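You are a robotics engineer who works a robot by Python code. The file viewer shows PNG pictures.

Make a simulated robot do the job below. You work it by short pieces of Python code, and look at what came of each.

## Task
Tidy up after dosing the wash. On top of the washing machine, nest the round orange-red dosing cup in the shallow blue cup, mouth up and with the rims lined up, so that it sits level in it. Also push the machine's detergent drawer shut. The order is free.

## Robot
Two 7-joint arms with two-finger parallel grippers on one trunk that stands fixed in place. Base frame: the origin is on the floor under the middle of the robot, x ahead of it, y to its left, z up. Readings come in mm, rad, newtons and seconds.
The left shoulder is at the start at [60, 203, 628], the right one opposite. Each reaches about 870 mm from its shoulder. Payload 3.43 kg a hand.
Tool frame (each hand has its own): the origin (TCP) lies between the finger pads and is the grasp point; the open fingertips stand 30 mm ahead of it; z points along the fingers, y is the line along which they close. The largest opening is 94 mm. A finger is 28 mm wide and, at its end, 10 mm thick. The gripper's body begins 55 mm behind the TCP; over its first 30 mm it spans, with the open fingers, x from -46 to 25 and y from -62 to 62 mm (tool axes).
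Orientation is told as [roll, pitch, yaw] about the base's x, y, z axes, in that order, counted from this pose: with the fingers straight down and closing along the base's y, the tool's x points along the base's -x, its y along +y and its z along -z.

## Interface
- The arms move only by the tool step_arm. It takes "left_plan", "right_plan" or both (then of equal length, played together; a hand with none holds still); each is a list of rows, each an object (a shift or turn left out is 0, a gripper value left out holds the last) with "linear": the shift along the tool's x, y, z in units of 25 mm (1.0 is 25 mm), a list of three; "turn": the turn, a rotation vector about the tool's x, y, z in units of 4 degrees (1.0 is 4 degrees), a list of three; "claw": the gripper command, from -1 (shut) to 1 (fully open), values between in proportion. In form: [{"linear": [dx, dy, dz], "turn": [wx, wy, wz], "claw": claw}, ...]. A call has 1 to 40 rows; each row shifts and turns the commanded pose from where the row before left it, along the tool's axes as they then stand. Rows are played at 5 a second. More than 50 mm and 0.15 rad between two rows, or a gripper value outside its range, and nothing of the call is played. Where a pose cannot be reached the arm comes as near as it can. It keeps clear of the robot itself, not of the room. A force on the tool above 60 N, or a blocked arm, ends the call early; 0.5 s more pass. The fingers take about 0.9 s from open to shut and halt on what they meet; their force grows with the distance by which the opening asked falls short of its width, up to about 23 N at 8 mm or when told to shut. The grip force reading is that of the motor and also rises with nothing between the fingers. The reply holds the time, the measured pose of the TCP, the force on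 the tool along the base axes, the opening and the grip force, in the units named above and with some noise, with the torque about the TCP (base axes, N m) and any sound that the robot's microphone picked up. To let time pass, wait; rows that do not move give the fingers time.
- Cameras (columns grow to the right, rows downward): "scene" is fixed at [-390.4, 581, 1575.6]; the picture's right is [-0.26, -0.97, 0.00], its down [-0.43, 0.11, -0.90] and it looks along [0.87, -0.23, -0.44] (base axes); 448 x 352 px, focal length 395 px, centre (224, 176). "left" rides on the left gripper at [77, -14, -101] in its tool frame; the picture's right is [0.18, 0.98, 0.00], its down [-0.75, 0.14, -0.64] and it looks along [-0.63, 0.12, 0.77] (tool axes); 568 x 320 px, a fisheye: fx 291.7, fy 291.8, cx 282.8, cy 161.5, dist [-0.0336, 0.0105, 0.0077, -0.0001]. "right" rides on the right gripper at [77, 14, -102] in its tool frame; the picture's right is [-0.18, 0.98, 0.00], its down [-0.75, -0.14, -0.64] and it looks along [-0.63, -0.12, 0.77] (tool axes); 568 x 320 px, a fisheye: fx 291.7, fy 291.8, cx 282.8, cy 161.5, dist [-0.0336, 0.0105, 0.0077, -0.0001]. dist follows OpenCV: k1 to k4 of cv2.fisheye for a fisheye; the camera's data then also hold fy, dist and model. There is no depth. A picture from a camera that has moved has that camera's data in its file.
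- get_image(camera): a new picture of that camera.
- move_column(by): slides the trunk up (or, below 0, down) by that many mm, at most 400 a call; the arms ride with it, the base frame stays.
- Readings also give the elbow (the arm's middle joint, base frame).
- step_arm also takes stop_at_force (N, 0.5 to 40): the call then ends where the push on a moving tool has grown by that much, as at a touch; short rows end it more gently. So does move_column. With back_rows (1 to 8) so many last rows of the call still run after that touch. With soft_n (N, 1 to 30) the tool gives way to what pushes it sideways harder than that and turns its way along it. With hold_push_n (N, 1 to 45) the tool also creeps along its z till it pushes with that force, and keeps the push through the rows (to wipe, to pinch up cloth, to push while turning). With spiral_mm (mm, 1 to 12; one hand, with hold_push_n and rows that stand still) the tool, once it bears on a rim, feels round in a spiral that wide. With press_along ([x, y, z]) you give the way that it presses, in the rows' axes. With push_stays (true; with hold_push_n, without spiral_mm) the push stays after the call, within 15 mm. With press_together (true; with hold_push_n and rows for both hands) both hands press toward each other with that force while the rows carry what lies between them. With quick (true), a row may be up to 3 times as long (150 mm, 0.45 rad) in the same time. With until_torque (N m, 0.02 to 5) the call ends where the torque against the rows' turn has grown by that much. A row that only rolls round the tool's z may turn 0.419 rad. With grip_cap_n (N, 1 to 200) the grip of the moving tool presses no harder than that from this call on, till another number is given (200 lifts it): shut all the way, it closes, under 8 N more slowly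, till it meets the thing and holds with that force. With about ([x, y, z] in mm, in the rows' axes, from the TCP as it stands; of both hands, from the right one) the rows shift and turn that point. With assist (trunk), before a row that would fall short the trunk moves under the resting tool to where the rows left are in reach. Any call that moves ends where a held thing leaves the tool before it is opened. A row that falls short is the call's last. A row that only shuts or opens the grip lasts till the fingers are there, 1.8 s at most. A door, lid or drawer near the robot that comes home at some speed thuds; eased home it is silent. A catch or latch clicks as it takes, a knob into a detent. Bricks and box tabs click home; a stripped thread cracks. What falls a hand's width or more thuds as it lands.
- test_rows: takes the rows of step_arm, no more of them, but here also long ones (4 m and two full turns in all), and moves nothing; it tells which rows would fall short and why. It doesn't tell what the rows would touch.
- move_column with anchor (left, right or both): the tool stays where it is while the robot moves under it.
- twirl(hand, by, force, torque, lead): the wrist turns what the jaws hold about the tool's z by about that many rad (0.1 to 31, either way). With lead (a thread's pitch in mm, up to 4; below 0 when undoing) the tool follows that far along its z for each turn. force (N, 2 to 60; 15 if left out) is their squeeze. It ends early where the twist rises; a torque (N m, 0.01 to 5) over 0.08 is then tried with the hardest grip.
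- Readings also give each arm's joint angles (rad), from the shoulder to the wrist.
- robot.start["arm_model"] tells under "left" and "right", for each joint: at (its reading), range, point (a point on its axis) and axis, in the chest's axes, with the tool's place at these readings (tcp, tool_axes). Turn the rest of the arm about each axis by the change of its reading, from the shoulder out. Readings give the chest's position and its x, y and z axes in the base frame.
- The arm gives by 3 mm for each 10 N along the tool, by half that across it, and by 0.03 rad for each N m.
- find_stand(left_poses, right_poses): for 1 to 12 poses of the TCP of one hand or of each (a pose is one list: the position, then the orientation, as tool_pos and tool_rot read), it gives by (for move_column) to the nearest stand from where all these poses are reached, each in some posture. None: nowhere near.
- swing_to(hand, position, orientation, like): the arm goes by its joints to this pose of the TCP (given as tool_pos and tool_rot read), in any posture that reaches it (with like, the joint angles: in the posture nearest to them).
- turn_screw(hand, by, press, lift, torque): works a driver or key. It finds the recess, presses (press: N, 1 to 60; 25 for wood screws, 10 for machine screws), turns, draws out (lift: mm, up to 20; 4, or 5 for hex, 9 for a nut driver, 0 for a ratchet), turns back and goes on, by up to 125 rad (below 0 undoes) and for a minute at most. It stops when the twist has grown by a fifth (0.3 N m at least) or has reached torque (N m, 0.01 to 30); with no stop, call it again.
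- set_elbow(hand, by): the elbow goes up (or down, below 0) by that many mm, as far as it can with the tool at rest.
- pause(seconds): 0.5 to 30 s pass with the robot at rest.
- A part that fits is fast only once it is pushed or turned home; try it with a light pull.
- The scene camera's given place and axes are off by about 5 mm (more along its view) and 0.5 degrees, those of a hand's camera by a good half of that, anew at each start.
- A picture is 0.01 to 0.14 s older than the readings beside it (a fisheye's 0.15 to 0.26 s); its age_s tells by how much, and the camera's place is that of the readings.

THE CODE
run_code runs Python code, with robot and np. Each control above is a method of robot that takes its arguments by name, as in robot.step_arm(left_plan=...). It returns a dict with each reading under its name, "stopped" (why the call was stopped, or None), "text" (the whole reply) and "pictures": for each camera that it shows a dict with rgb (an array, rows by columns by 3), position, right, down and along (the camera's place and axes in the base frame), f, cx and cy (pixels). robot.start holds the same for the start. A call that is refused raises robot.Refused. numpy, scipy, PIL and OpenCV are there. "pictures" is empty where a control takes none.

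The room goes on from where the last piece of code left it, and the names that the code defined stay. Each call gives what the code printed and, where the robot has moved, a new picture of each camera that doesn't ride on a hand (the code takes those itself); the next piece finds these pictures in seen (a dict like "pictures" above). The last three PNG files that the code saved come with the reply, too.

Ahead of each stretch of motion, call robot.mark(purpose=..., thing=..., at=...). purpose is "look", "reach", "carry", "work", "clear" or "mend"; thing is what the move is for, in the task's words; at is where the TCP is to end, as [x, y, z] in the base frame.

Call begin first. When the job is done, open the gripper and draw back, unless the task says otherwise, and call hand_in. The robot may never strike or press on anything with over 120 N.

Request:
begin()

```text
The code runs in /workdir/runs/start0.
t: 0.0
left_tool_pos: [423.9, 202.2, 857.0]
left_tool_rot: [-0.001, 0.002, 0.001]
left_force: [-0.7, 0.4, -0.8]
left_torque: [0.0, -0.06, 0.01]
left_opening: 93.7
left_grip_force: 0.1
left_joint angles: [-0.361, 0.134, 0.035, 1.319, -0.337, 1.813, 0.333]
left_elbow: [130.9, 291.0, 954.5]
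right_tool_pos: [424.6, -202.1, 857.5]
right_tool_rot: [0.0, 0.0, 0.0]
right_force: [-0.4, 0.3, 0.1]
right_torque: [-0.01, 0.01, -0.01]
right_opening: 94.1
right_grip_force: 0.1
right_joint angles: [-0.888, 0.155, -0.593, 1.318, -0.255, 1.791, 0.251]
right_elbow: [127.4, -268.8, 959.9]
trunk travel left (down, up): [-183.0, 67.0]
chest position: [0.7, 1.4, 627.0]
chest axes: [[1.0, 0.0, -0.0019], [0.0, 1.0, -0.0001], [0.0019, 0.0001, 1.0]]
at 0 s; pictures: scene
```

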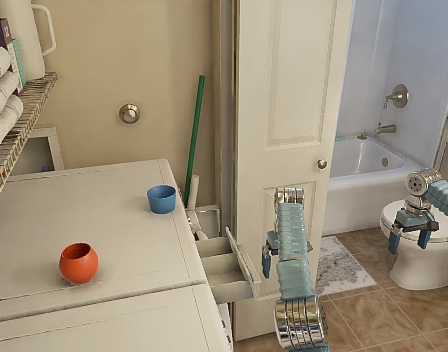

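```python
from PIL import Image
import cv2, json
print(robot.start.keys())
print(robot.start['arm_model'])
def save(p,name,s=2,box=None):
    im=Image.fromarray(p['rgb'])
    if box: im=im.crop(box)
    im=im.resize((int(im.width*s),int(im.height*s)),Image.BICUBIC); im.save(name)
P0={}
for c in ['scene','left','right']:
    r=robot.get_image(camera=c)
    p=r['pictures'][c]; P0[c]=p
    print(c,{k:v for k,v in p.items() if k!='rgb'})
    save(p,c+'.png',3 if c=='scene' else 2)
```

```text
dict_keys(['stopped', 'text', 't', 'left_tool_pos', 'left_tool_rot', 'left_force', 'left_torque', 'left_opening', 'left_grip_force', 'left_joint angles', 'left_elbow', 'right_tool_pos', 'right_tool_rot', 'right_force', 'right_torque', 'right_opening', 'right_grip_force', 'right_joint angles', 'right_elbow', 'trunk travel left (down, up)', 'chest position', 'chest axes', 'pictures', 'arm_model'])
{'left': {'at': [-0.36093, 0.13369, 0.03421, 1.31982, -0.3372, 1.81305, 0.33388], 'range': [[-2.25147, 2.25147], [-1.46608, 2.05949], [-2.56563, 2.56563], [0.03491, 2.56563], [-2.86234, 2.86234], [-2.00713, 2.00713], [-3.00197, 3.00197]], 'point': [[59.1, 147.3, -150.9], [58.8, 202.8, 1.2], [71.5, 233.2, 98.7], [134.4, 289.4, 326.6], [223.4, 271.3, 384.6], [420.8, 202.7, 436.9], [421.0, 202.7, 366.9]], 'axis': [[-0.0018, 0.3428, 0.9394], [0.3537, 0.8789, -0.3201], [-0.1229, -0.2956, -0.9474], [0.3852, 0.8656, -0.32], [-0.9165, 0.3183, -0.2424], [0.3278, 0.9447, 0.001], [-0.0028, -0.0001, 1.0]], 'slides': [False, False, False, False, False, False, False], 'tcp': [421.4, 202.8, 231.9], 'tool_axes': [[-1.0, 0.0, -0.0028], [0.0, 1.0, 0.0001], [0.0028, 0.0001, -1.0]]}, 'right': {'at': [-0.8875, 0.15586, -0.59254, 1.31703, -0.25447, 1.79106, 0.25168], 'range': [[-2.25147, 2.25147], [-1.46608, 2.05949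], [-2.56563, 2.56563], [0.03491, 2.56563], [-2.86234, 2.86234], [-2.00713, 2.00713], [-3.00197, 3.00197]], 'point': [[59.1, -147.3, -150.9], [58.8, -202.9, 1.2], [68.7, -226.1, 101.0], [126.6, -269.0, 333.1], [217.0, -255.2, 390.0], [420.4, -202.7, 437.8], [420.6, -202.8, 367.8]], 'axis': [[0.0018, 0.343, -0.9394], [-0.7759, 0.5931, 0.2151], [0.0962, -0.2257, 0.9695], [-0.2954, 0.9236, 0.2443], [0.9442, 0.2433, 0.2219], [-0.2493, 0.9684, -0.0012], [0.0037, -0.0002, -1.0]], 'slides': [False, False, False, False, False, False, False], 'tcp': [421.1, -202.8, 232.8], 'tool_axes': [[-1.0, -0.0002, -0.0037], [-0.0002, 1.0, -0.0003], [0.0037, -0.0002, -1.0]]}}
scene {'position': array([-390.4,  581. , 1575.6]), 'right': array([-0.2566, -0.9665,  0.    ]), 'down': array([-0.4274,  0.1135, -0.8969]), 'along': array([ 0.8669, -0.2302, -0.4422]), 'f': 394.8, 'cx': 224.0, 'cy': 176.0, 'age_s': 0.027}
left {'position': array([348.7, 187.2, 957.7]), 'right': array([-0.1845,  0.9828, -0.0015]), 'down': array([0.754 , 0.1425, 0.6413]), 'along': array([ 0.6305,  0.1171, -0.7673]), 'f': 291.7, 'cx': 282.8, 'cy': 161.5, 'fy': 291.8, 'dist': array([-0.0336,  0.0105,  0.0077, -0.0001]), 'model': 'fisheye', 'age_s': 0.246}
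right {'position': array([ 347.3, -187.6,  958. ]), 'right': array([ 0.1842,  0.9828, -0.0023]), 'down': array([ 0.7531, -0.1397,  0.6429]), 'along': array([ 0.6316, -0.1201, -0.766 ]), 'f': 291.7, 'cx': 282.8, 'cy': 161.5, 'fy': 291.8, 'dist': array([-0.0336,  0.0105,  0.0077, -0.0001]), 'model': 'fisheye', 'age_s': 0.219}
at 0 s; pictures: scene.png, left.png, right.png
```

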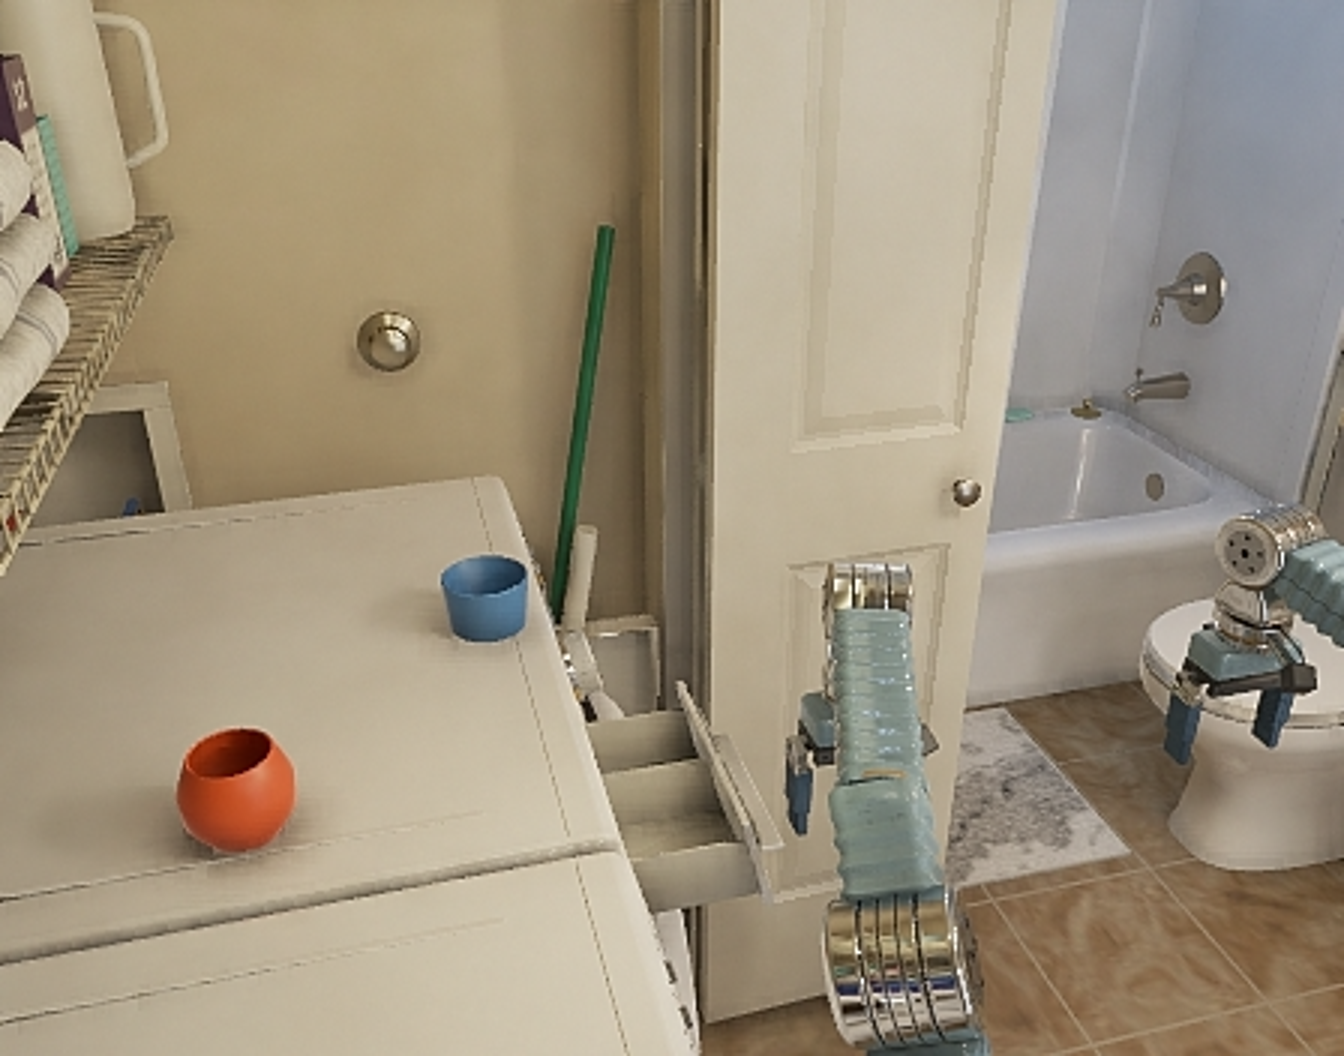

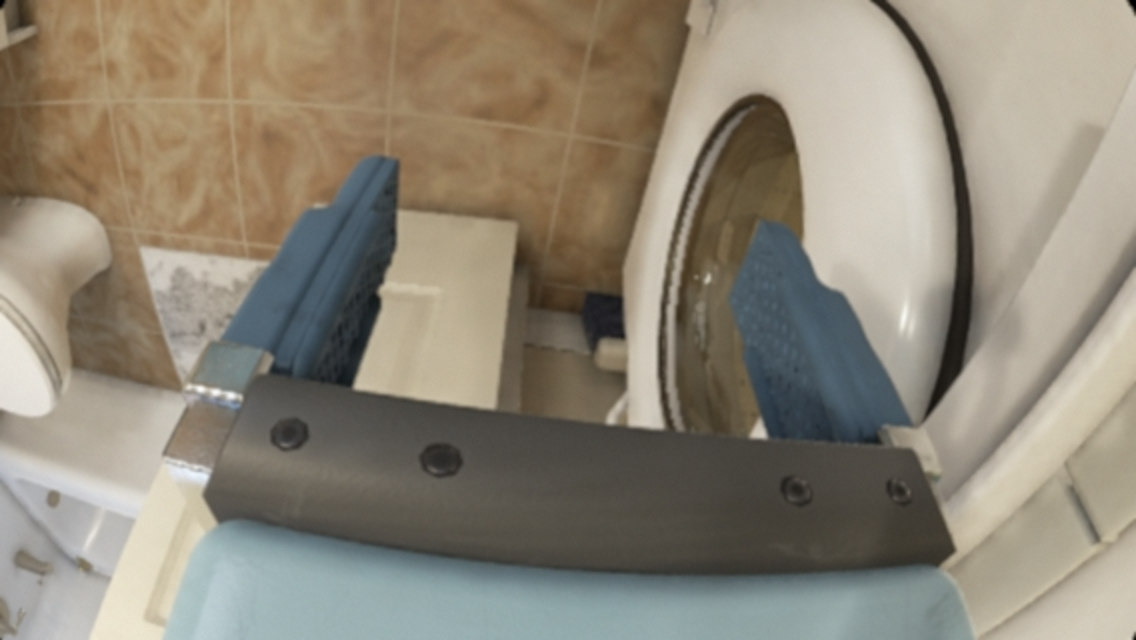

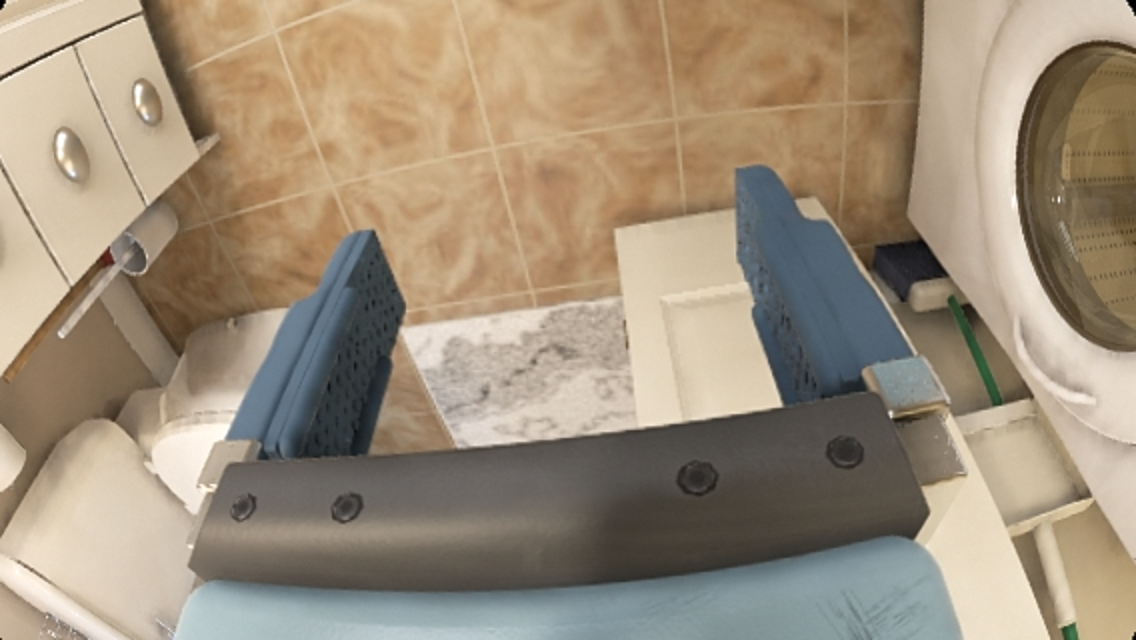

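```python
def grab(c,n=6):
    ps=[robot.get_image(camera=c)['pictures'][c] for i in range(n)]
    p=dict(ps[-1]); p['rgb']=np.mean([q['rgb'].astype(float) for q in ps],0).round().astype(np.uint8)
    for k in ['position','right','down','along']: p[k]=np.mean([q[k] for q in ps],0)
    return p
def ray(p,u,v):
    if p.get('model')=='fisheye':
        K=np.array([[p['f'],0,p['cx']],[0,p['fy'],p['cy']],[0,0,1.]])
        xd=(u-p['cx'])/p['f']; yd=(v-p['cy'])/p['fy']; rd=np.hypot(xd,yd); th=rd; k=p['dist']
        for i in range(20): th=rd/(1+k[0]*th**2+k[1]*th**4+k[2]*th**6+k[3]*th**8)
        s=np.sin(th)/max(rd,1e-9); d=np.array([xd*s,yd*s,np.cos(th)])
    else:
        d=np.array([(u-p['cx'])/p['f'],(v-p['cy'])/p['f'],1.])
    w=d[0]*p['right']+d[1]*p['down']+d[2]*p['along']
    return np.array(p['position'],float),w/np.linalg.norm(w)
def proj(p,X):
    X=np.atleast_2d(X)-p['position']; x=X@p['right']; y=X@p['down']; z=X@p['along']
    if p.get('model')=='fisheye':
        r=np.hypot(x,y); th=np.arctan2(r,z); k=p['dist']; td=th*(1+k[0]*th**2+k[1]*th**4+k[2]*th**6+k[3]*th**8)
        return np.stack([p['cx']+p['f']*td*x/r,p['cy']+p['fy']*td*y/r],1)
    return np.stack([p['cx']+p['f']*x/z,p['cy']+p['f']*y/z],1)
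def onplane(p,u,v,val,ax=2):
    o,d=ray(p,u,v); return o+d*(val-o[ax])/d[ax]
def tri(obs):
    A=np.zeros((3,3));b=np.zeros(3)
    for p,u,v in obs:
        o,d=ray(p,u,v); M=np.eye(3)-np.outer(d,d); A+=M;b+=M@o
    X=np.linalg.solve(A,b)
    return X,[np.linalg.norm(np.cross(X-ray(p,u,v)[0],ray(p,u,v)[1])).round(1) for p,u,v in obs]
from PIL import ImageDraw
def zoom(p,name,box,s,pts=None,step=10):
    im=Image.fromarray(p['rgb']).crop(box); im=im.resize((int(im.width*s),int(im.height*s)),Image.BICUBIC)
    d=ImageDraw.Draw(im)
    for u in range((box[0]//step+1)*step,box[2],step):
        x=(u+.5-box[0])*s; d.line([x,0,x,8],fill='yellow'); d.text((x+2,8),str(u),fill='yellow')
    for v in range((box[1]//step+1)*step,box[3],step):
        y=(v+.5-box[1])*s; d.line([0,y,8,y],fill='yellow'); d.text((10,y-5),str(v),fill='yellow')
    if pts is not None:
        for u,v in pts:
            x=(u+.5-box[0])*s;y=(v+.5-box[1])*s; d.ellipse([x-1,y-1,x+1,y+1],fill='lime')
    im.save(name)
np.set_printoptions(precision=2,suppress=True)
S0=grab('scene',10); L0=grab('left'); R0=grab('right')
zoom(S0,'a.png',(45,230,115,295),14)
zoom(S0,'b.png',(130,172,195,227),14)
zoom(S0,'c.png',(180,210,290,320),9)
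for z in [820,850,880,900]:
    print(z,onplane(S0,79,278,z),onplane(S0,163,208,z),onplane(S0,207,282,z),onplane(S0,166,159,z),onplane(S0,0,318,z))
print(proj(S0,[[423.9,202.2+52,827],[424.6,-202.1+52,827.5],[424.6,-202.1-52,827.5]]))
```

```text
820 [563.43 753.77 820.  ] [889.1  475.83 820.  ] [453.91 406.09 820.  ] [1337.68  406.7   820.  ] [458.04 935.68 820.  ]
850 [525.56 746.91 850.  ] [838.3 480.  850. ] [420.39 413.03 850.  ] [1269.07  413.62  850.  ] [424.35 921.59 850.  ]
880 [487.69 740.05 880.  ] [787.5  484.18 880.  ] [386.87 419.98 880.  ] [1200.46  420.54  880.  ] [390.67 907.51 880.  ]
900 [462.44 735.48 900.  ] [753.63 486.96 900.  ] [364.52 424.61 900.  ] [1154.72  425.15  900.  ] [368.21 898.12 900.  ]
[[261.95 277.63]
 [386.91 254.48]
 [416.01 249.16]]
at 0 s; pictures: a.png, b.png, c.png
```

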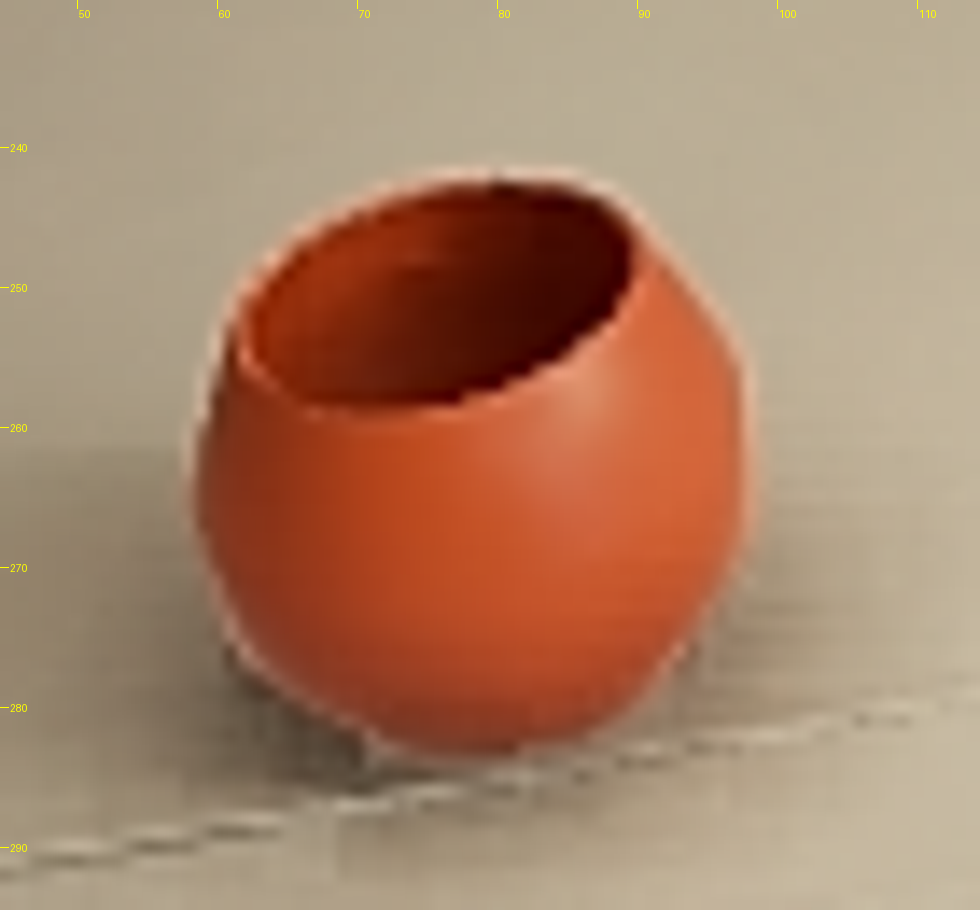

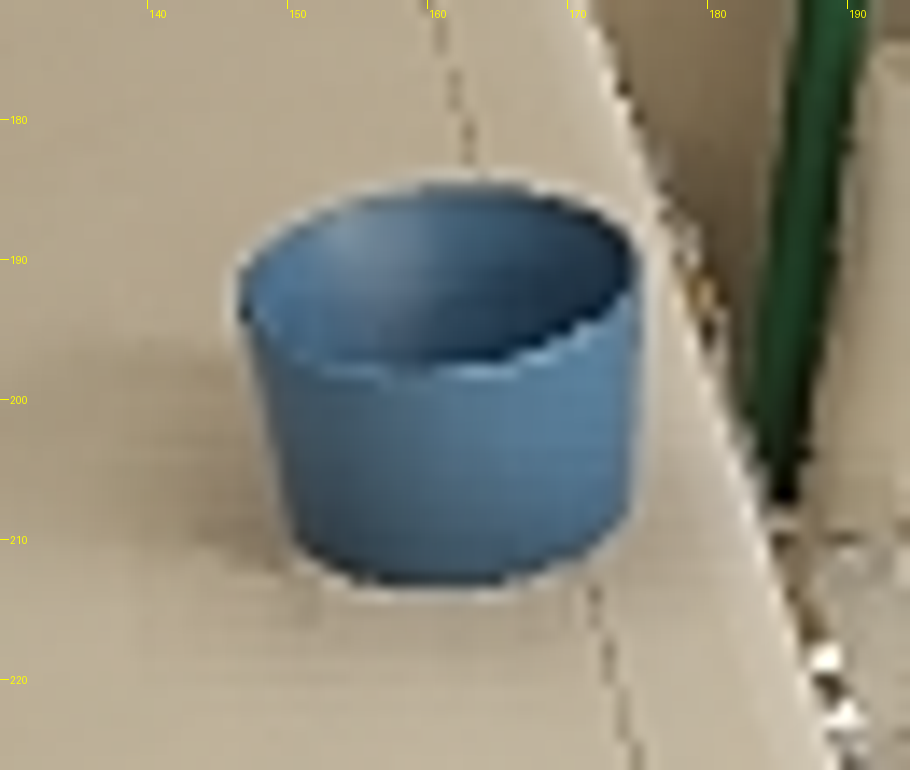

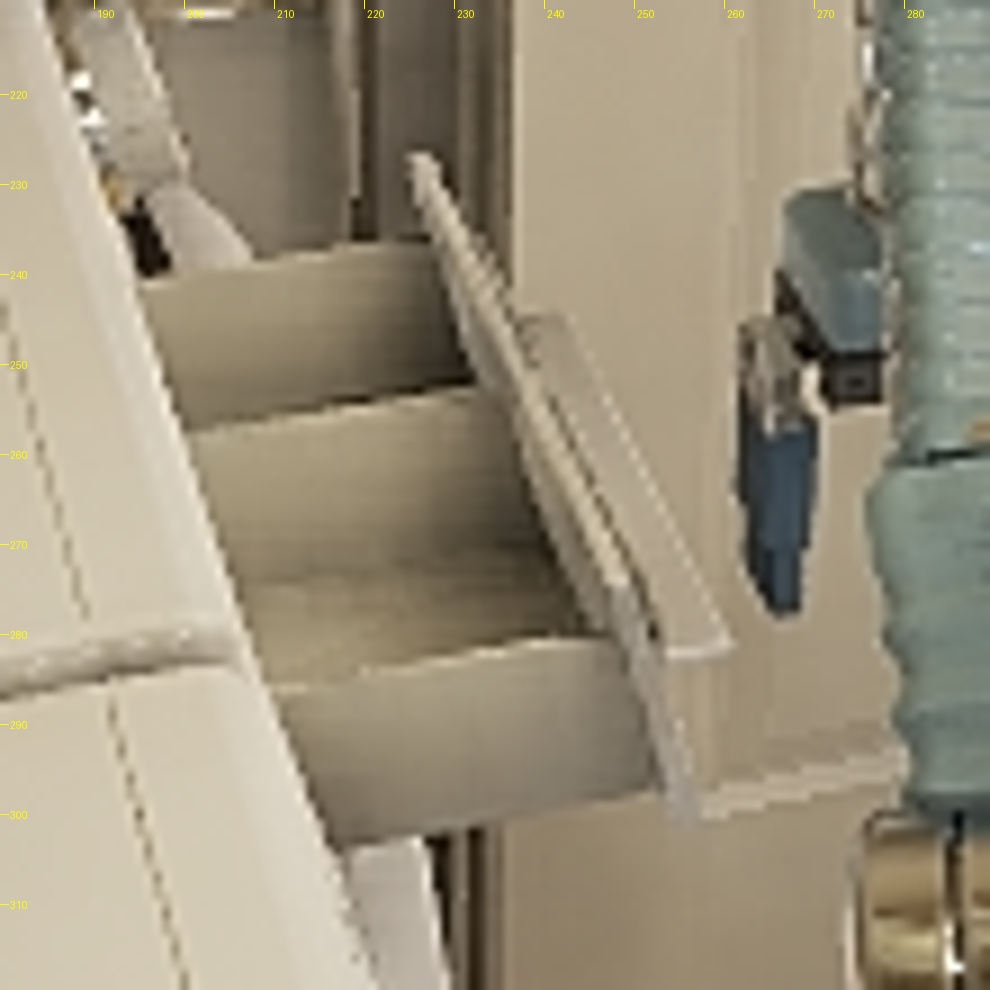

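```python
zoom(S0,'a.png',(370,165,448,270),9)
zoom(L0,'b.png',(280,0,568,320),3.5,step=20)
zoom(R0,'c.png',(280,0,568,320),3.5,step=20)
print(tri([(L0,312,135),(R0,454,107)]))
print(onplane(L0,312,135,0),onplane(R0,454,107,0),onplane(R0,461,0,0))
print(onplane(L0,258.5,111,10),onplane(R0,404,99,10),onplane(R0,307.5,115,10),onplane(S0,236,340,10))
```

```text
(array([966.45, 418.83,  14.66]), [np.float64(1.8), np.float64(1.8)])
[978.18 422.68  -0.  ] [973.94 427.61   0.  ] [517.7  421.25   0.  ]
[902.22 197.    10.  ] [904.91 181.45  10.  ] [ 920.45 -202.14   10.  ] [919.23 172.81  10.  ]
at 0 s; pictures: a.png, b.png, c.png
```

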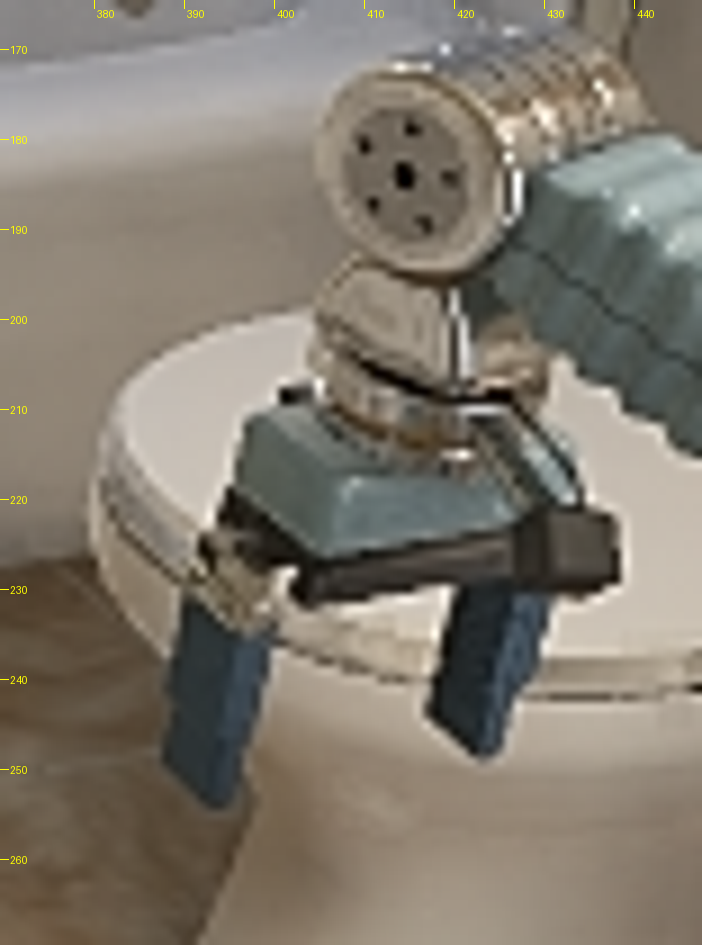

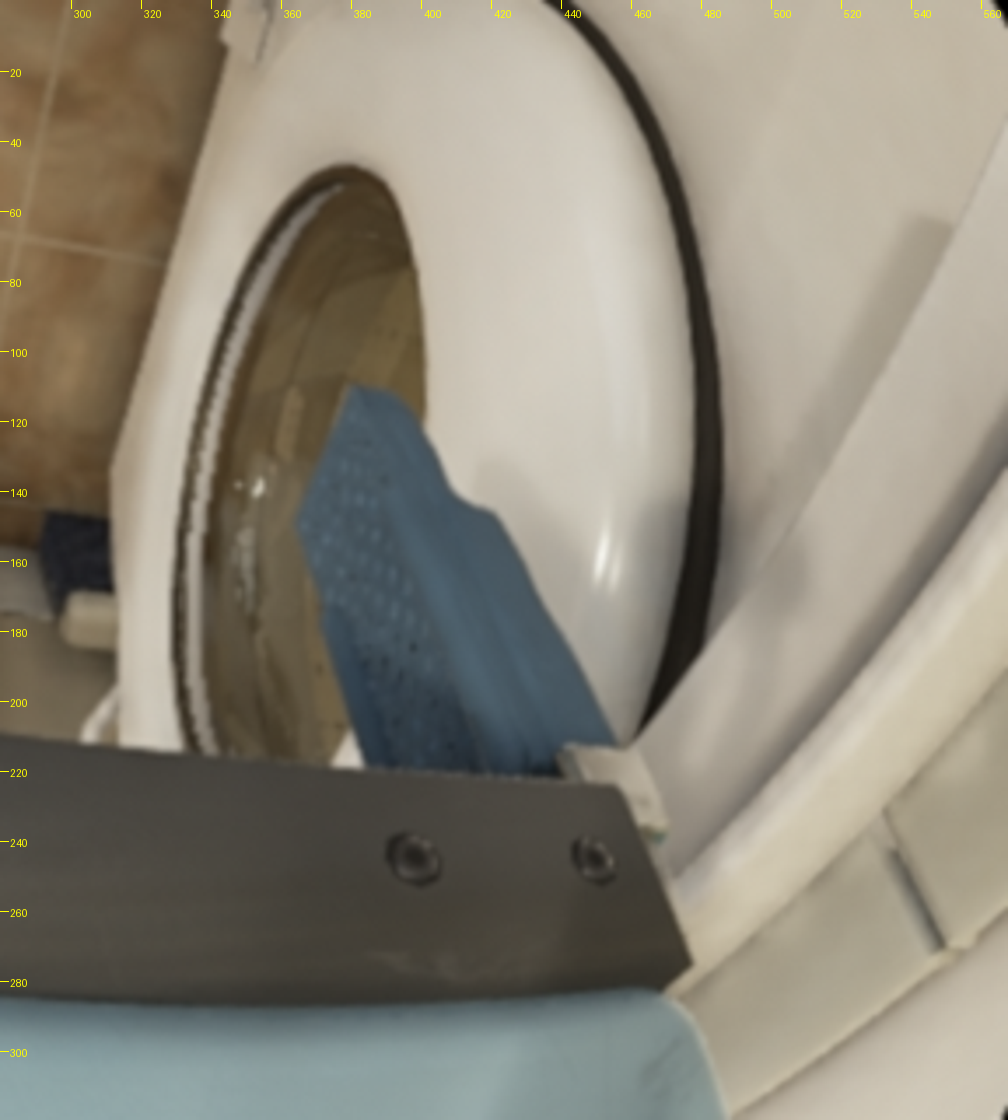

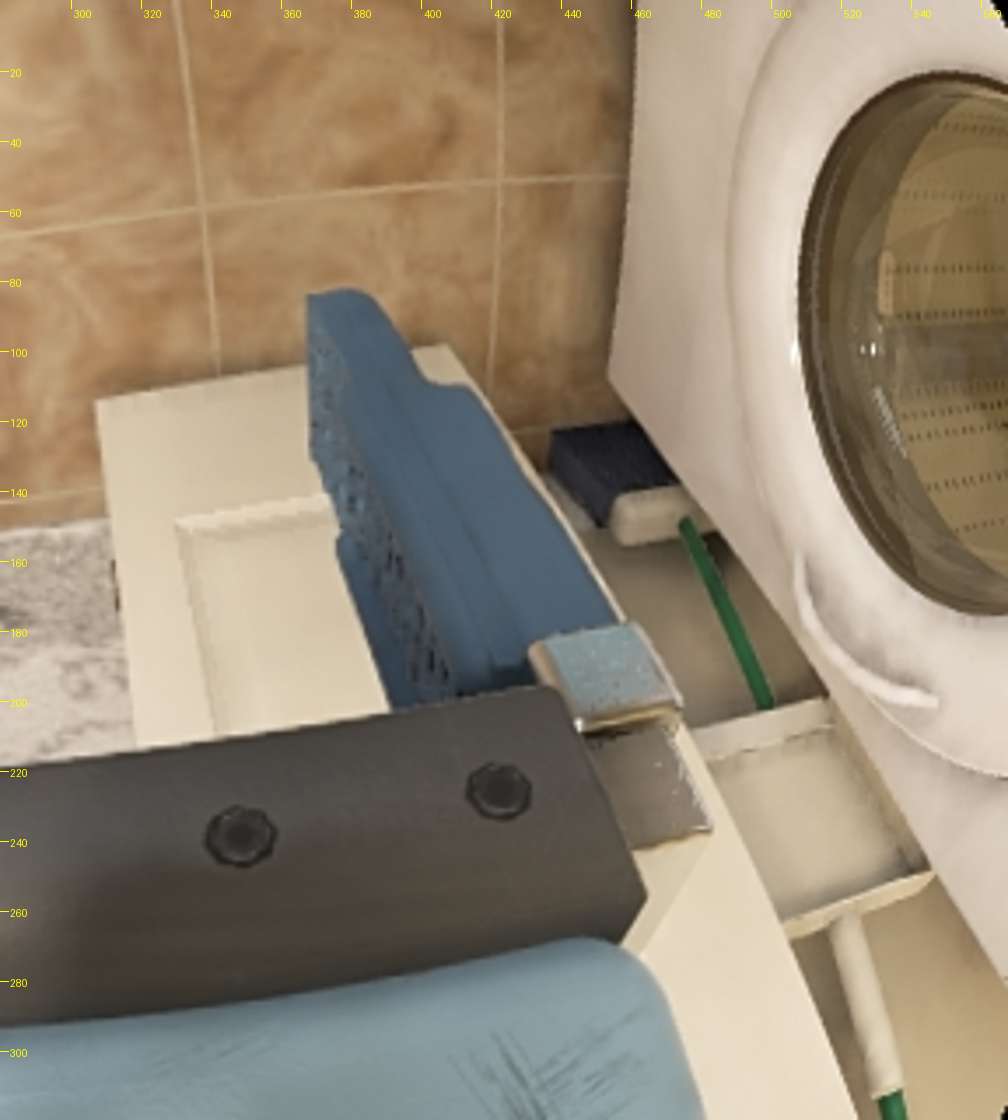

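```python
from scipy.spatial.transform import Rotation as Rot
from scipy.optimize import least_squares
pts=[]
for c in ([423.9,202.2,857.0],[424.6,-202.1,857.5]):
    for sy in (1,-1):
        for x in (-14,14):
            for y in (47,57):
                pts.append([c[0]+x,c[1]+sy*y,c[2]-30])
pts=np.array(pts); print(np.c_[pts,proj(S0,pts)])
# hand camera check
R00=np.diag([-1.,1,-1])
def Rm(rpy): return Rot.from_euler('xyz',rpy).as_matrix()@R00
def rpy_of(R): return Rot.from_matrix(R@R00.T).as_euler('xyz')
zoom(L0,'a.png',(100,50,480,250),3,proj(L0,pts[:8]),step=20)
zoom(S0,'b.png',(0,140,240,352),5,step=20)
for z in (960,985):
  print(z,[onplane(S0,u-4,v,z) for u,v in [(226,227),(248.5,274),(260.5,281),(242,245)]])
```

```text
[[ 409.9   249.2   827.    265.35  280.58]
 [ 409.9   259.2   827.    261.96  281.21]
 [ 437.9   249.2   827.    261.94  274.13]
 [ 437.9   259.2   827.    258.62  274.73]
 [ 409.9   155.2   827.    296.49  274.82]
 [ 409.9   145.2   827.    299.74  274.22]
 [ 437.9   155.2   827.    292.49  268.61]
 [ 437.9   145.2   827.    295.67  268.03]
 [ 410.6  -155.1   827.5   391.19  256.99]
 [ 410.6  -145.1   827.5   388.31  257.52]
 [ 438.6  -155.1   827.5   385.53  251.5 ]
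 [ 438.6  -145.1   827.5   382.7   252.01]
 [ 410.6  -249.1   827.5   417.7   252.09]
 [ 410.6  -259.1   827.5   420.47  251.58]
 [ 438.6  -249.1   827.5   411.63  246.79]
 [ 438.6  -259.1   827.5   414.35  246.3 ]]
960 [array([506.41, 348.64, 960.  ]), array([301.73, 347.47, 960.  ]), array([271.65, 328.18, 960.  ]), array([414.47, 329.56, 960.  ])]
985 [array([469.99, 358.08, 985.  ]), array([273.62, 356.95, 985.  ]), array([244.77, 338.44, 985.  ]), array([381.78, 339.78, 985.  ])]
at 0 s; pictures: a.png, b.png
```

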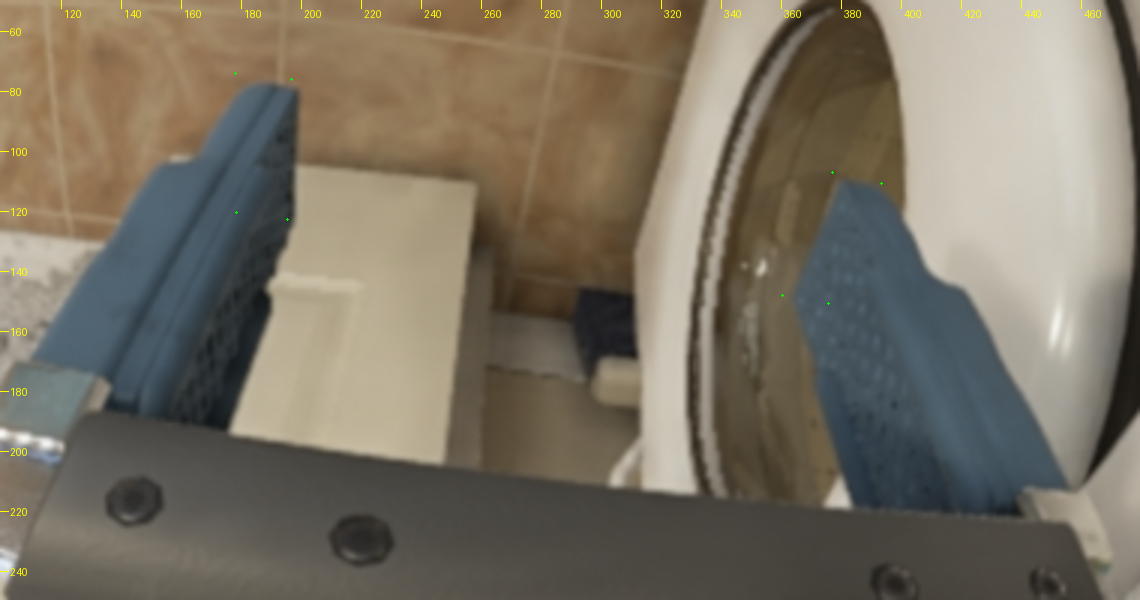

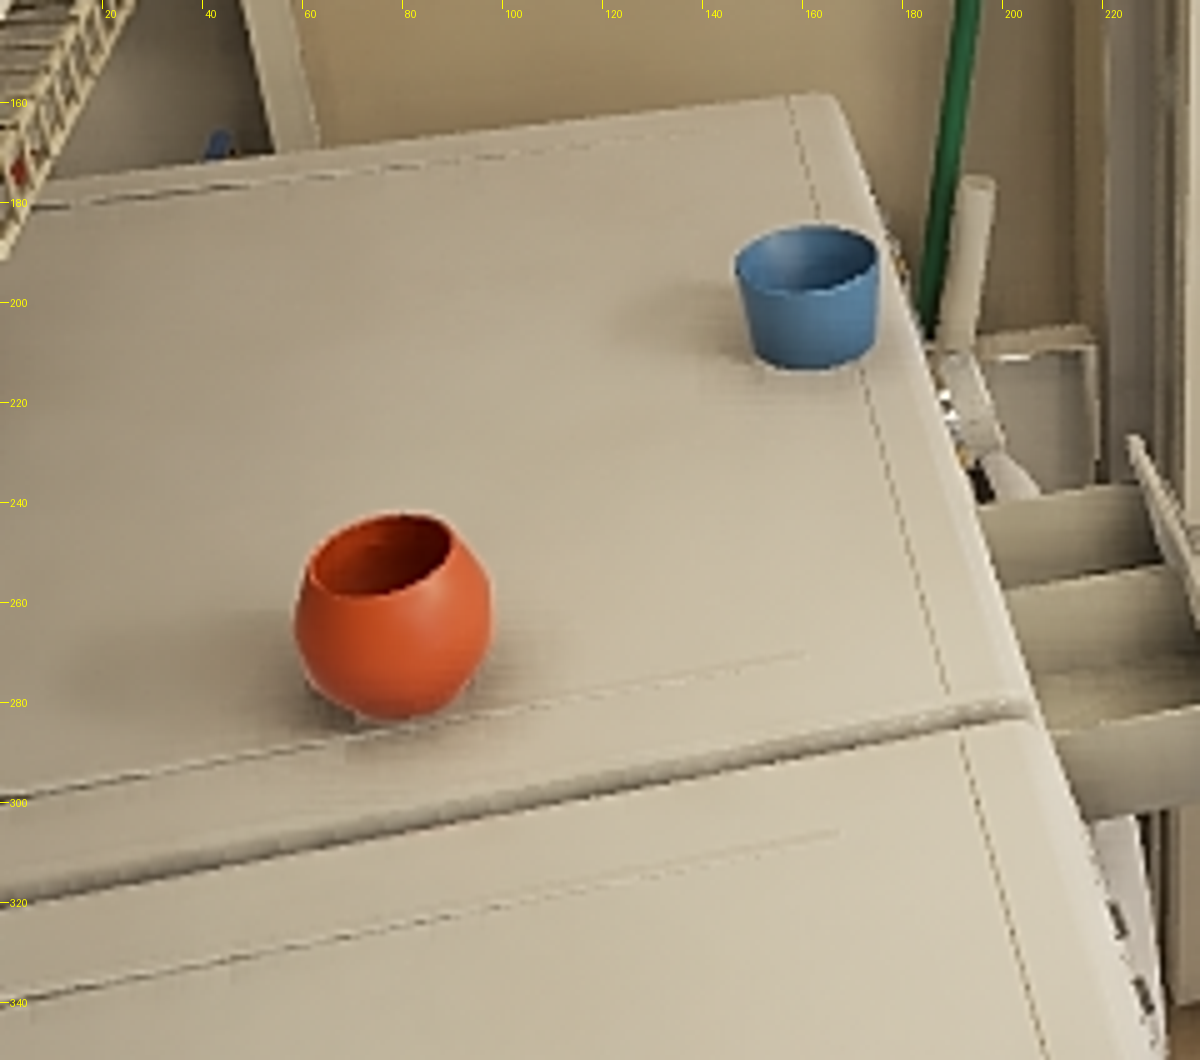

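```python
def adj(p,x):
    q=dict(p); Rr=Rot.from_rotvec(x[:3]).as_matrix()
    for k in ['right','down','along']: q[k]=Rr@p[k]
    q['position']=p['position']+x[3:6]; return q
idx=[0,1,8,9,11,12,13,14]
ob=np.array([(268.3,277.5),(265,278),(395.5,254),(392.7,254.5),(387.5,249),(422.5,249),(425,248.5),(416.7,244)])
f=lambda x: np.r_[((proj(adj(S0,x),pts[idx])-ob)/0.6).ravel(),x[:3]/0.008,x[3:]/5]
sol=least_squares(f,np.zeros(6)); xs=sol.x; print(np.degrees(xs[:3]),xs[3:],sol.fun)
SC=adj(S0,xs)
print('far corner',onplane(SC,165,158.5,970,0))
for z in (960,975,990):
    print(z,[onplane(SC,u,v,z) for u,v in [(165,158.5),(60,169.5),(203,279.5),(0,317),(203,284),(222,340)]])
print('drawer')
for z in (930,945,960):
  print(z,[onplane(SC,u,v,z) for u,v in [(226,227),(248.5,274),(260.5,281),(242,245)]])
for u,v in [(535,243),(549,271),(470,283),(568,190),(474,255),(568,135),(463,212),(568,35),(532,232),(490,318),(568,258)]:
    o,d=ray(L0,u,v); print((u,v),d,onplane(L0,u,v,335,1),onplane(L0,u,v,315,1))
```

```text
[0.35 0.28 0.47] [ 2.47 -2.28 -4.67] [ 0.7  -0.11  0.53  0.09  0.13  0.03 -0.05  0.08 -0.82  0.02 -0.15  0.22
  0.35  0.2  -0.72 -0.32  0.76  0.61  1.03  0.49 -0.46 -0.93]
far corner [970.   459.99 971.37]
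960 [array([995.75, 457.74, 960.  ]), array([996.36, 833.94, 960.  ]), array([298.61, 454.6 , 960.  ]), array([293.79, 874.73, 960.  ]), array([284.15, 457.58, 960.  ]), array([125.22, 453.81, 960.  ])]
975 [array([961.78, 460.71, 975.  ]), array([962.38, 827.67, 975.  ]), array([281.75, 457.64, 975.  ]), array([277.05, 867.47, 975.  ]), array([267.65, 460.56, 975.  ]), array([112.62, 456.88, 975.  ])]
990 [array([927.81, 463.68, 990.  ]), array([928.39, 821.4 , 990.  ]), array([264.9 , 460.69, 990.  ]), array([260.31, 860.2 , 990.  ]), array([251.15, 463.53, 990.  ]), array([100.02, 459.95, 990.  ])]
drawer
930 [array([532.98, 339.42, 930.  ]), array([323.5 , 337.87, 930.  ]), array([292.68, 317.89, 930.  ]), array([438.96, 319.59, 930.  ])]
945 [array([511.43, 345.02, 945.  ]), array([306.85, 343.51, 945.  ]), array([276.76, 323.99, 945.  ]), array([419.61, 325.65, 945.  ])]
960 [array([489.88, 350.62, 960.  ]), array([290.2 , 349.14, 960.  ]), array([260.83, 330.1 , 960.  ]), array([400.26, 331.72, 960.  ])]
(535, 243) [ 0.43  0.85 -0.31] [422.46 335.   904.51] [412.47 315.   911.71]
(549, 271) [ 0.44  0.87 -0.21] [422.6  335.   922.42] [412.6  315.   927.19]
(470, 283) [ 0.63  0.72 -0.3 ] [478.59 335.   894.98] [461.01 315.   903.47]
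(568, 190) [ 0.25  0.9  -0.36] [389.94 335.   897.82] [384.36 315.   905.93]
(474, 255) [ 0.58  0.72 -0.38] [466.52 335.   880.6 ] [450.58 315.   891.04]
(568, 135) [ 0.13  0.87 -0.47] [370.52 335.   878.72] [367.57 315.   889.41]
(463, 212) [ 0.52  0.69 -0.51] [459.84 335.   848.77] [444.8  315.   863.51]
(568, 35) [-0.12  0.8  -0.59] [325.78 335.   848.32] [328.88 315.   863.12]
(532, 232) [ 0.41  0.85 -0.34] [420.81 335.   898.32] [411.05 315.   906.35]
(490, 318) [ 0.63  0.76 -0.17] [471.97 335.   924.26] [455.29 315.   928.79]
(568, 258) [ 0.37  0.9  -0.21] [409.7  335.   923.86] [401.44 315.   928.44]
at 0 s; pictures: none, as the robot has not moved
```

```python
def virt(p,target,f=500,W=1000,H=800,up=(0,0,1)):
    a=np.array(target,float)-p['position']; a/=np.linalg.norm(a)
    r=np.cross(a,up); r/=np.linalg.norm(r); d=np.cross(a,r)
    q={'position':p['position'],'right':r,'down':d,'along':a,'f':f,'cx':W/2,'cy':H/2}
    u,v=np.meshgrid(np.arange(W),np.arange(H))
    D=((u-W/2)/f)[...,None]*r+((v-H/2)/f)[...,None]*d+a
    uv=proj(p,D.reshape(-1,3)*100+p['position']).reshape(H,W,2).astype(np.float32)
    q['rgb']=cv2.remap(p['rgb'],uv[...,0],uv[...,1],cv2.INTER_CUBIC)
    return q
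L0=grab('left',12)
V=virt(L0,[420,320,880],f=650)
g=V['rgb'].astype(float); V['rgb']=np.clip((g-120)*2.6,0,255).astype(np.uint8)
zoom(V,'a.png',(0,0,1000,800),1,step=50)
q=dict(S0); q['rgb']=np.clip((S0['rgb'].astype(float)-90)*2,0,255).astype(np.uint8)
zoom(q,'b.png',(205,218,275,312),11)
```

```text
at 0 s; pictures: a.png, b.png
```

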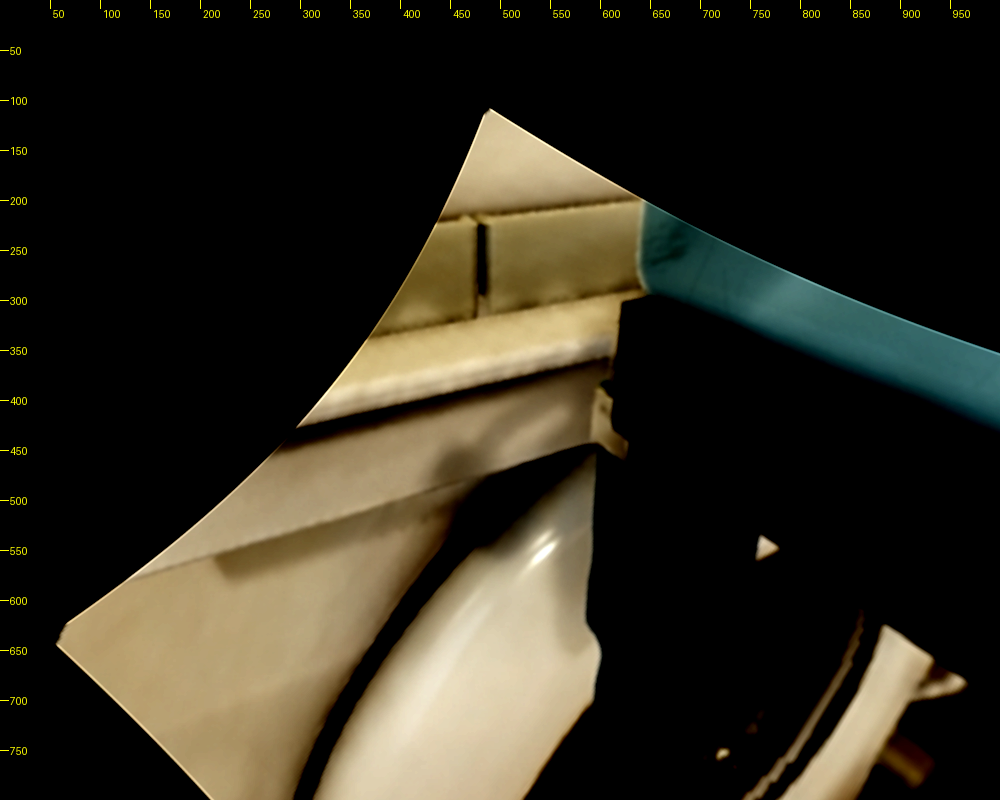

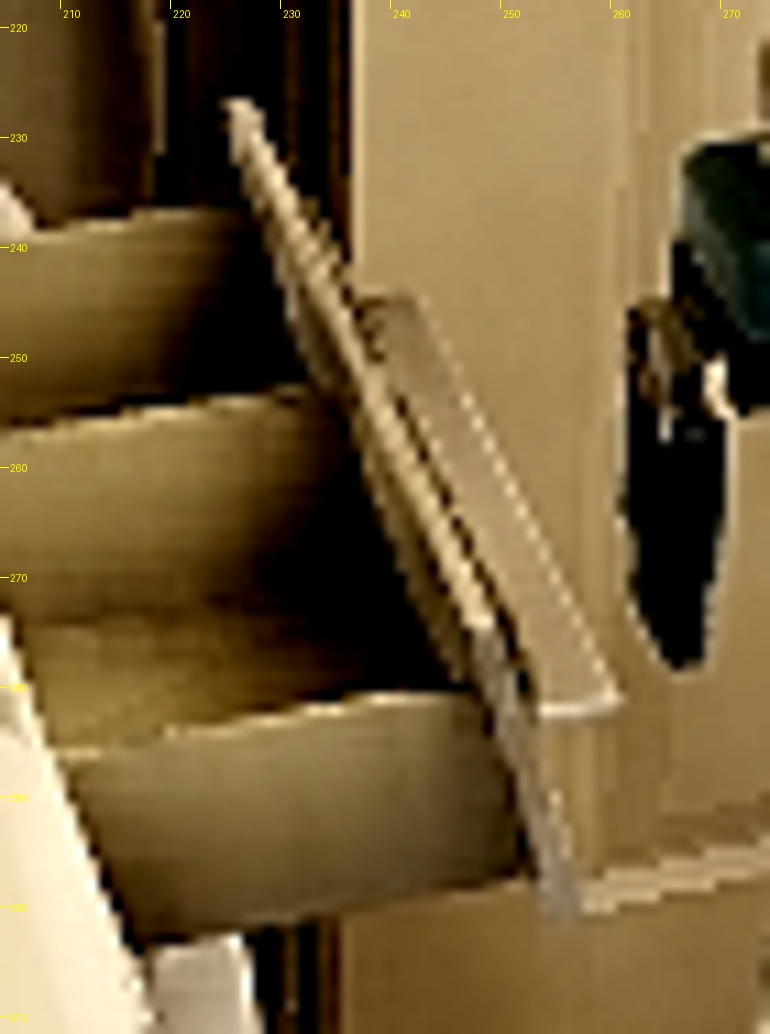

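```python
def contour(score,box,thr,s=8):
    sub=score[box[1]:box[3],box[0]:box[2]].astype(np.float32)
    up=cv2.resize(sub,None,fx=s,fy=s,interpolation=cv2.INTER_CUBIC)
    cs,_=cv2.findContours((up>thr).astype(np.uint8),cv2.RETR_EXTERNAL,cv2.CHAIN_APPROX_NONE)
    c=max(cs,key=cv2.contourArea)[:,0,:].astype(float)
    return (c+.5)/s-.5+np.array(box[:2])
g=S0['rgb'].astype(float)
co=contour(g[...,0]-g[...,1],(45,230,115,295),45)[::6]
cb=contour(g[...,2]-g[...,0],(135,175,182,222),0)[::6]
zoom(S0,'a.png',(45,230,115,295),12,co); zoom(S0,'b.png',(130,172,195,227),12,cb)
def ring(c,r,z,n=90):
    t=np.linspace(0,2*np.pi,n,endpoint=False); return np.c_[c[0]+r*np.cos(t),c[1]+r*np.sin(t),np.full(n,z)]
def polyd(P,Q):
    A=P;B=np.roll(P,-1,0);AB=B-A
    t=np.clip(((Q[:,None]-A)*AB).sum(-1)/np.maximum((AB*AB).sum(-1),1e-12),0,1)
    D=np.linalg.norm(Q[:,None]-(A+t[...,None]*AB),axis=-1).min(1)
    sg=np.array([-1 if cv2.pointPolygonTest(P.astype(np.float32),(float(q[0]),float(q[1])),False)>0 else 1 for q in Q])
    return D*sg
from scipy.spatial import ConvexHull
def hull(P): return P[ConvexHull(P).vertices]
ZT=972
z2=lambda L,x0,y0,s: np.array(L)/s-.5+[x0,y0]
o_rim=z2([(240,330),(262,368),(310,402),(380,412),(470,399),(560,360),(620,305),(640,255),(615,205),(560,182),(500,178),(420,188),(340,220),(275,265)],45,230,14)
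o_sil=z2([(228,335),(205,410),(195,490),(207,570),(240,645),(300,700),(370,738),(470,757),(570,742),(635,703),(690,630),(730,555),(745,470),(740,370),(705,312),(660,255)],45,230,14)
b_rim=z2([(238,298),(260,340),(330,368),(420,377),(520,362),(600,320),(640,265),(610,218),(540,192),(470,184),(380,196),(300,228)],130,172,14)
b_sil=z2([(250,350),(270,440),(293,530),(330,568),(380,584),(450,587),(520,578),(590,552),(628,505),(633,420),(638,330)],130,172,14)
def oprof(c,rt,h,R,hb,r0,zt=None):
    zt=ZT if zt is None else zt
    zs=np.linspace(0,h,15)
    rs=np.where(zs>hb,R-(R-rt)*((zs-hb)/(h-hb))**2,R-(R-r0)*((hb-zs)/hb)**2)
    return np.vstack([ring(c,r,zt+z,48) for r,z in zip(rs,zs)])
f=lambda x: np.r_[polyd(proj(SC,ring(x[:2],x[2],ZT+x[3])),o_rim),polyd(hull(proj(SC,oprof(x[:2],*x[2:]))),o_sil)]
so=least_squares(f,[370,730,30,70,40,35,22],diff_step=1e-4); print(so.x,np.std(so.fun))
f=lambda x: np.r_[polyd(proj(SC,ring(x[:2],x[2],ZT+x[3])),b_rim),polyd(hull(proj(SC,np.vstack([ring(x[:2],x[2],ZT+x[3]),ring(x[:2],x[4],ZT)]))),b_sil)]
sb=least_squares(f,[620,510,40,55,35],diff_step=1e-4); print(sb.x,np.std(sb.fun))
```

```text
[364.74 719.89  29.22  72.54  41.02  36.52  24.3 ] 0.22111087746054242
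[620.03 509.42  40.66  52.82  35.43] 0.13526360497687154
at 0 s; pictures: a.png, b.png
```

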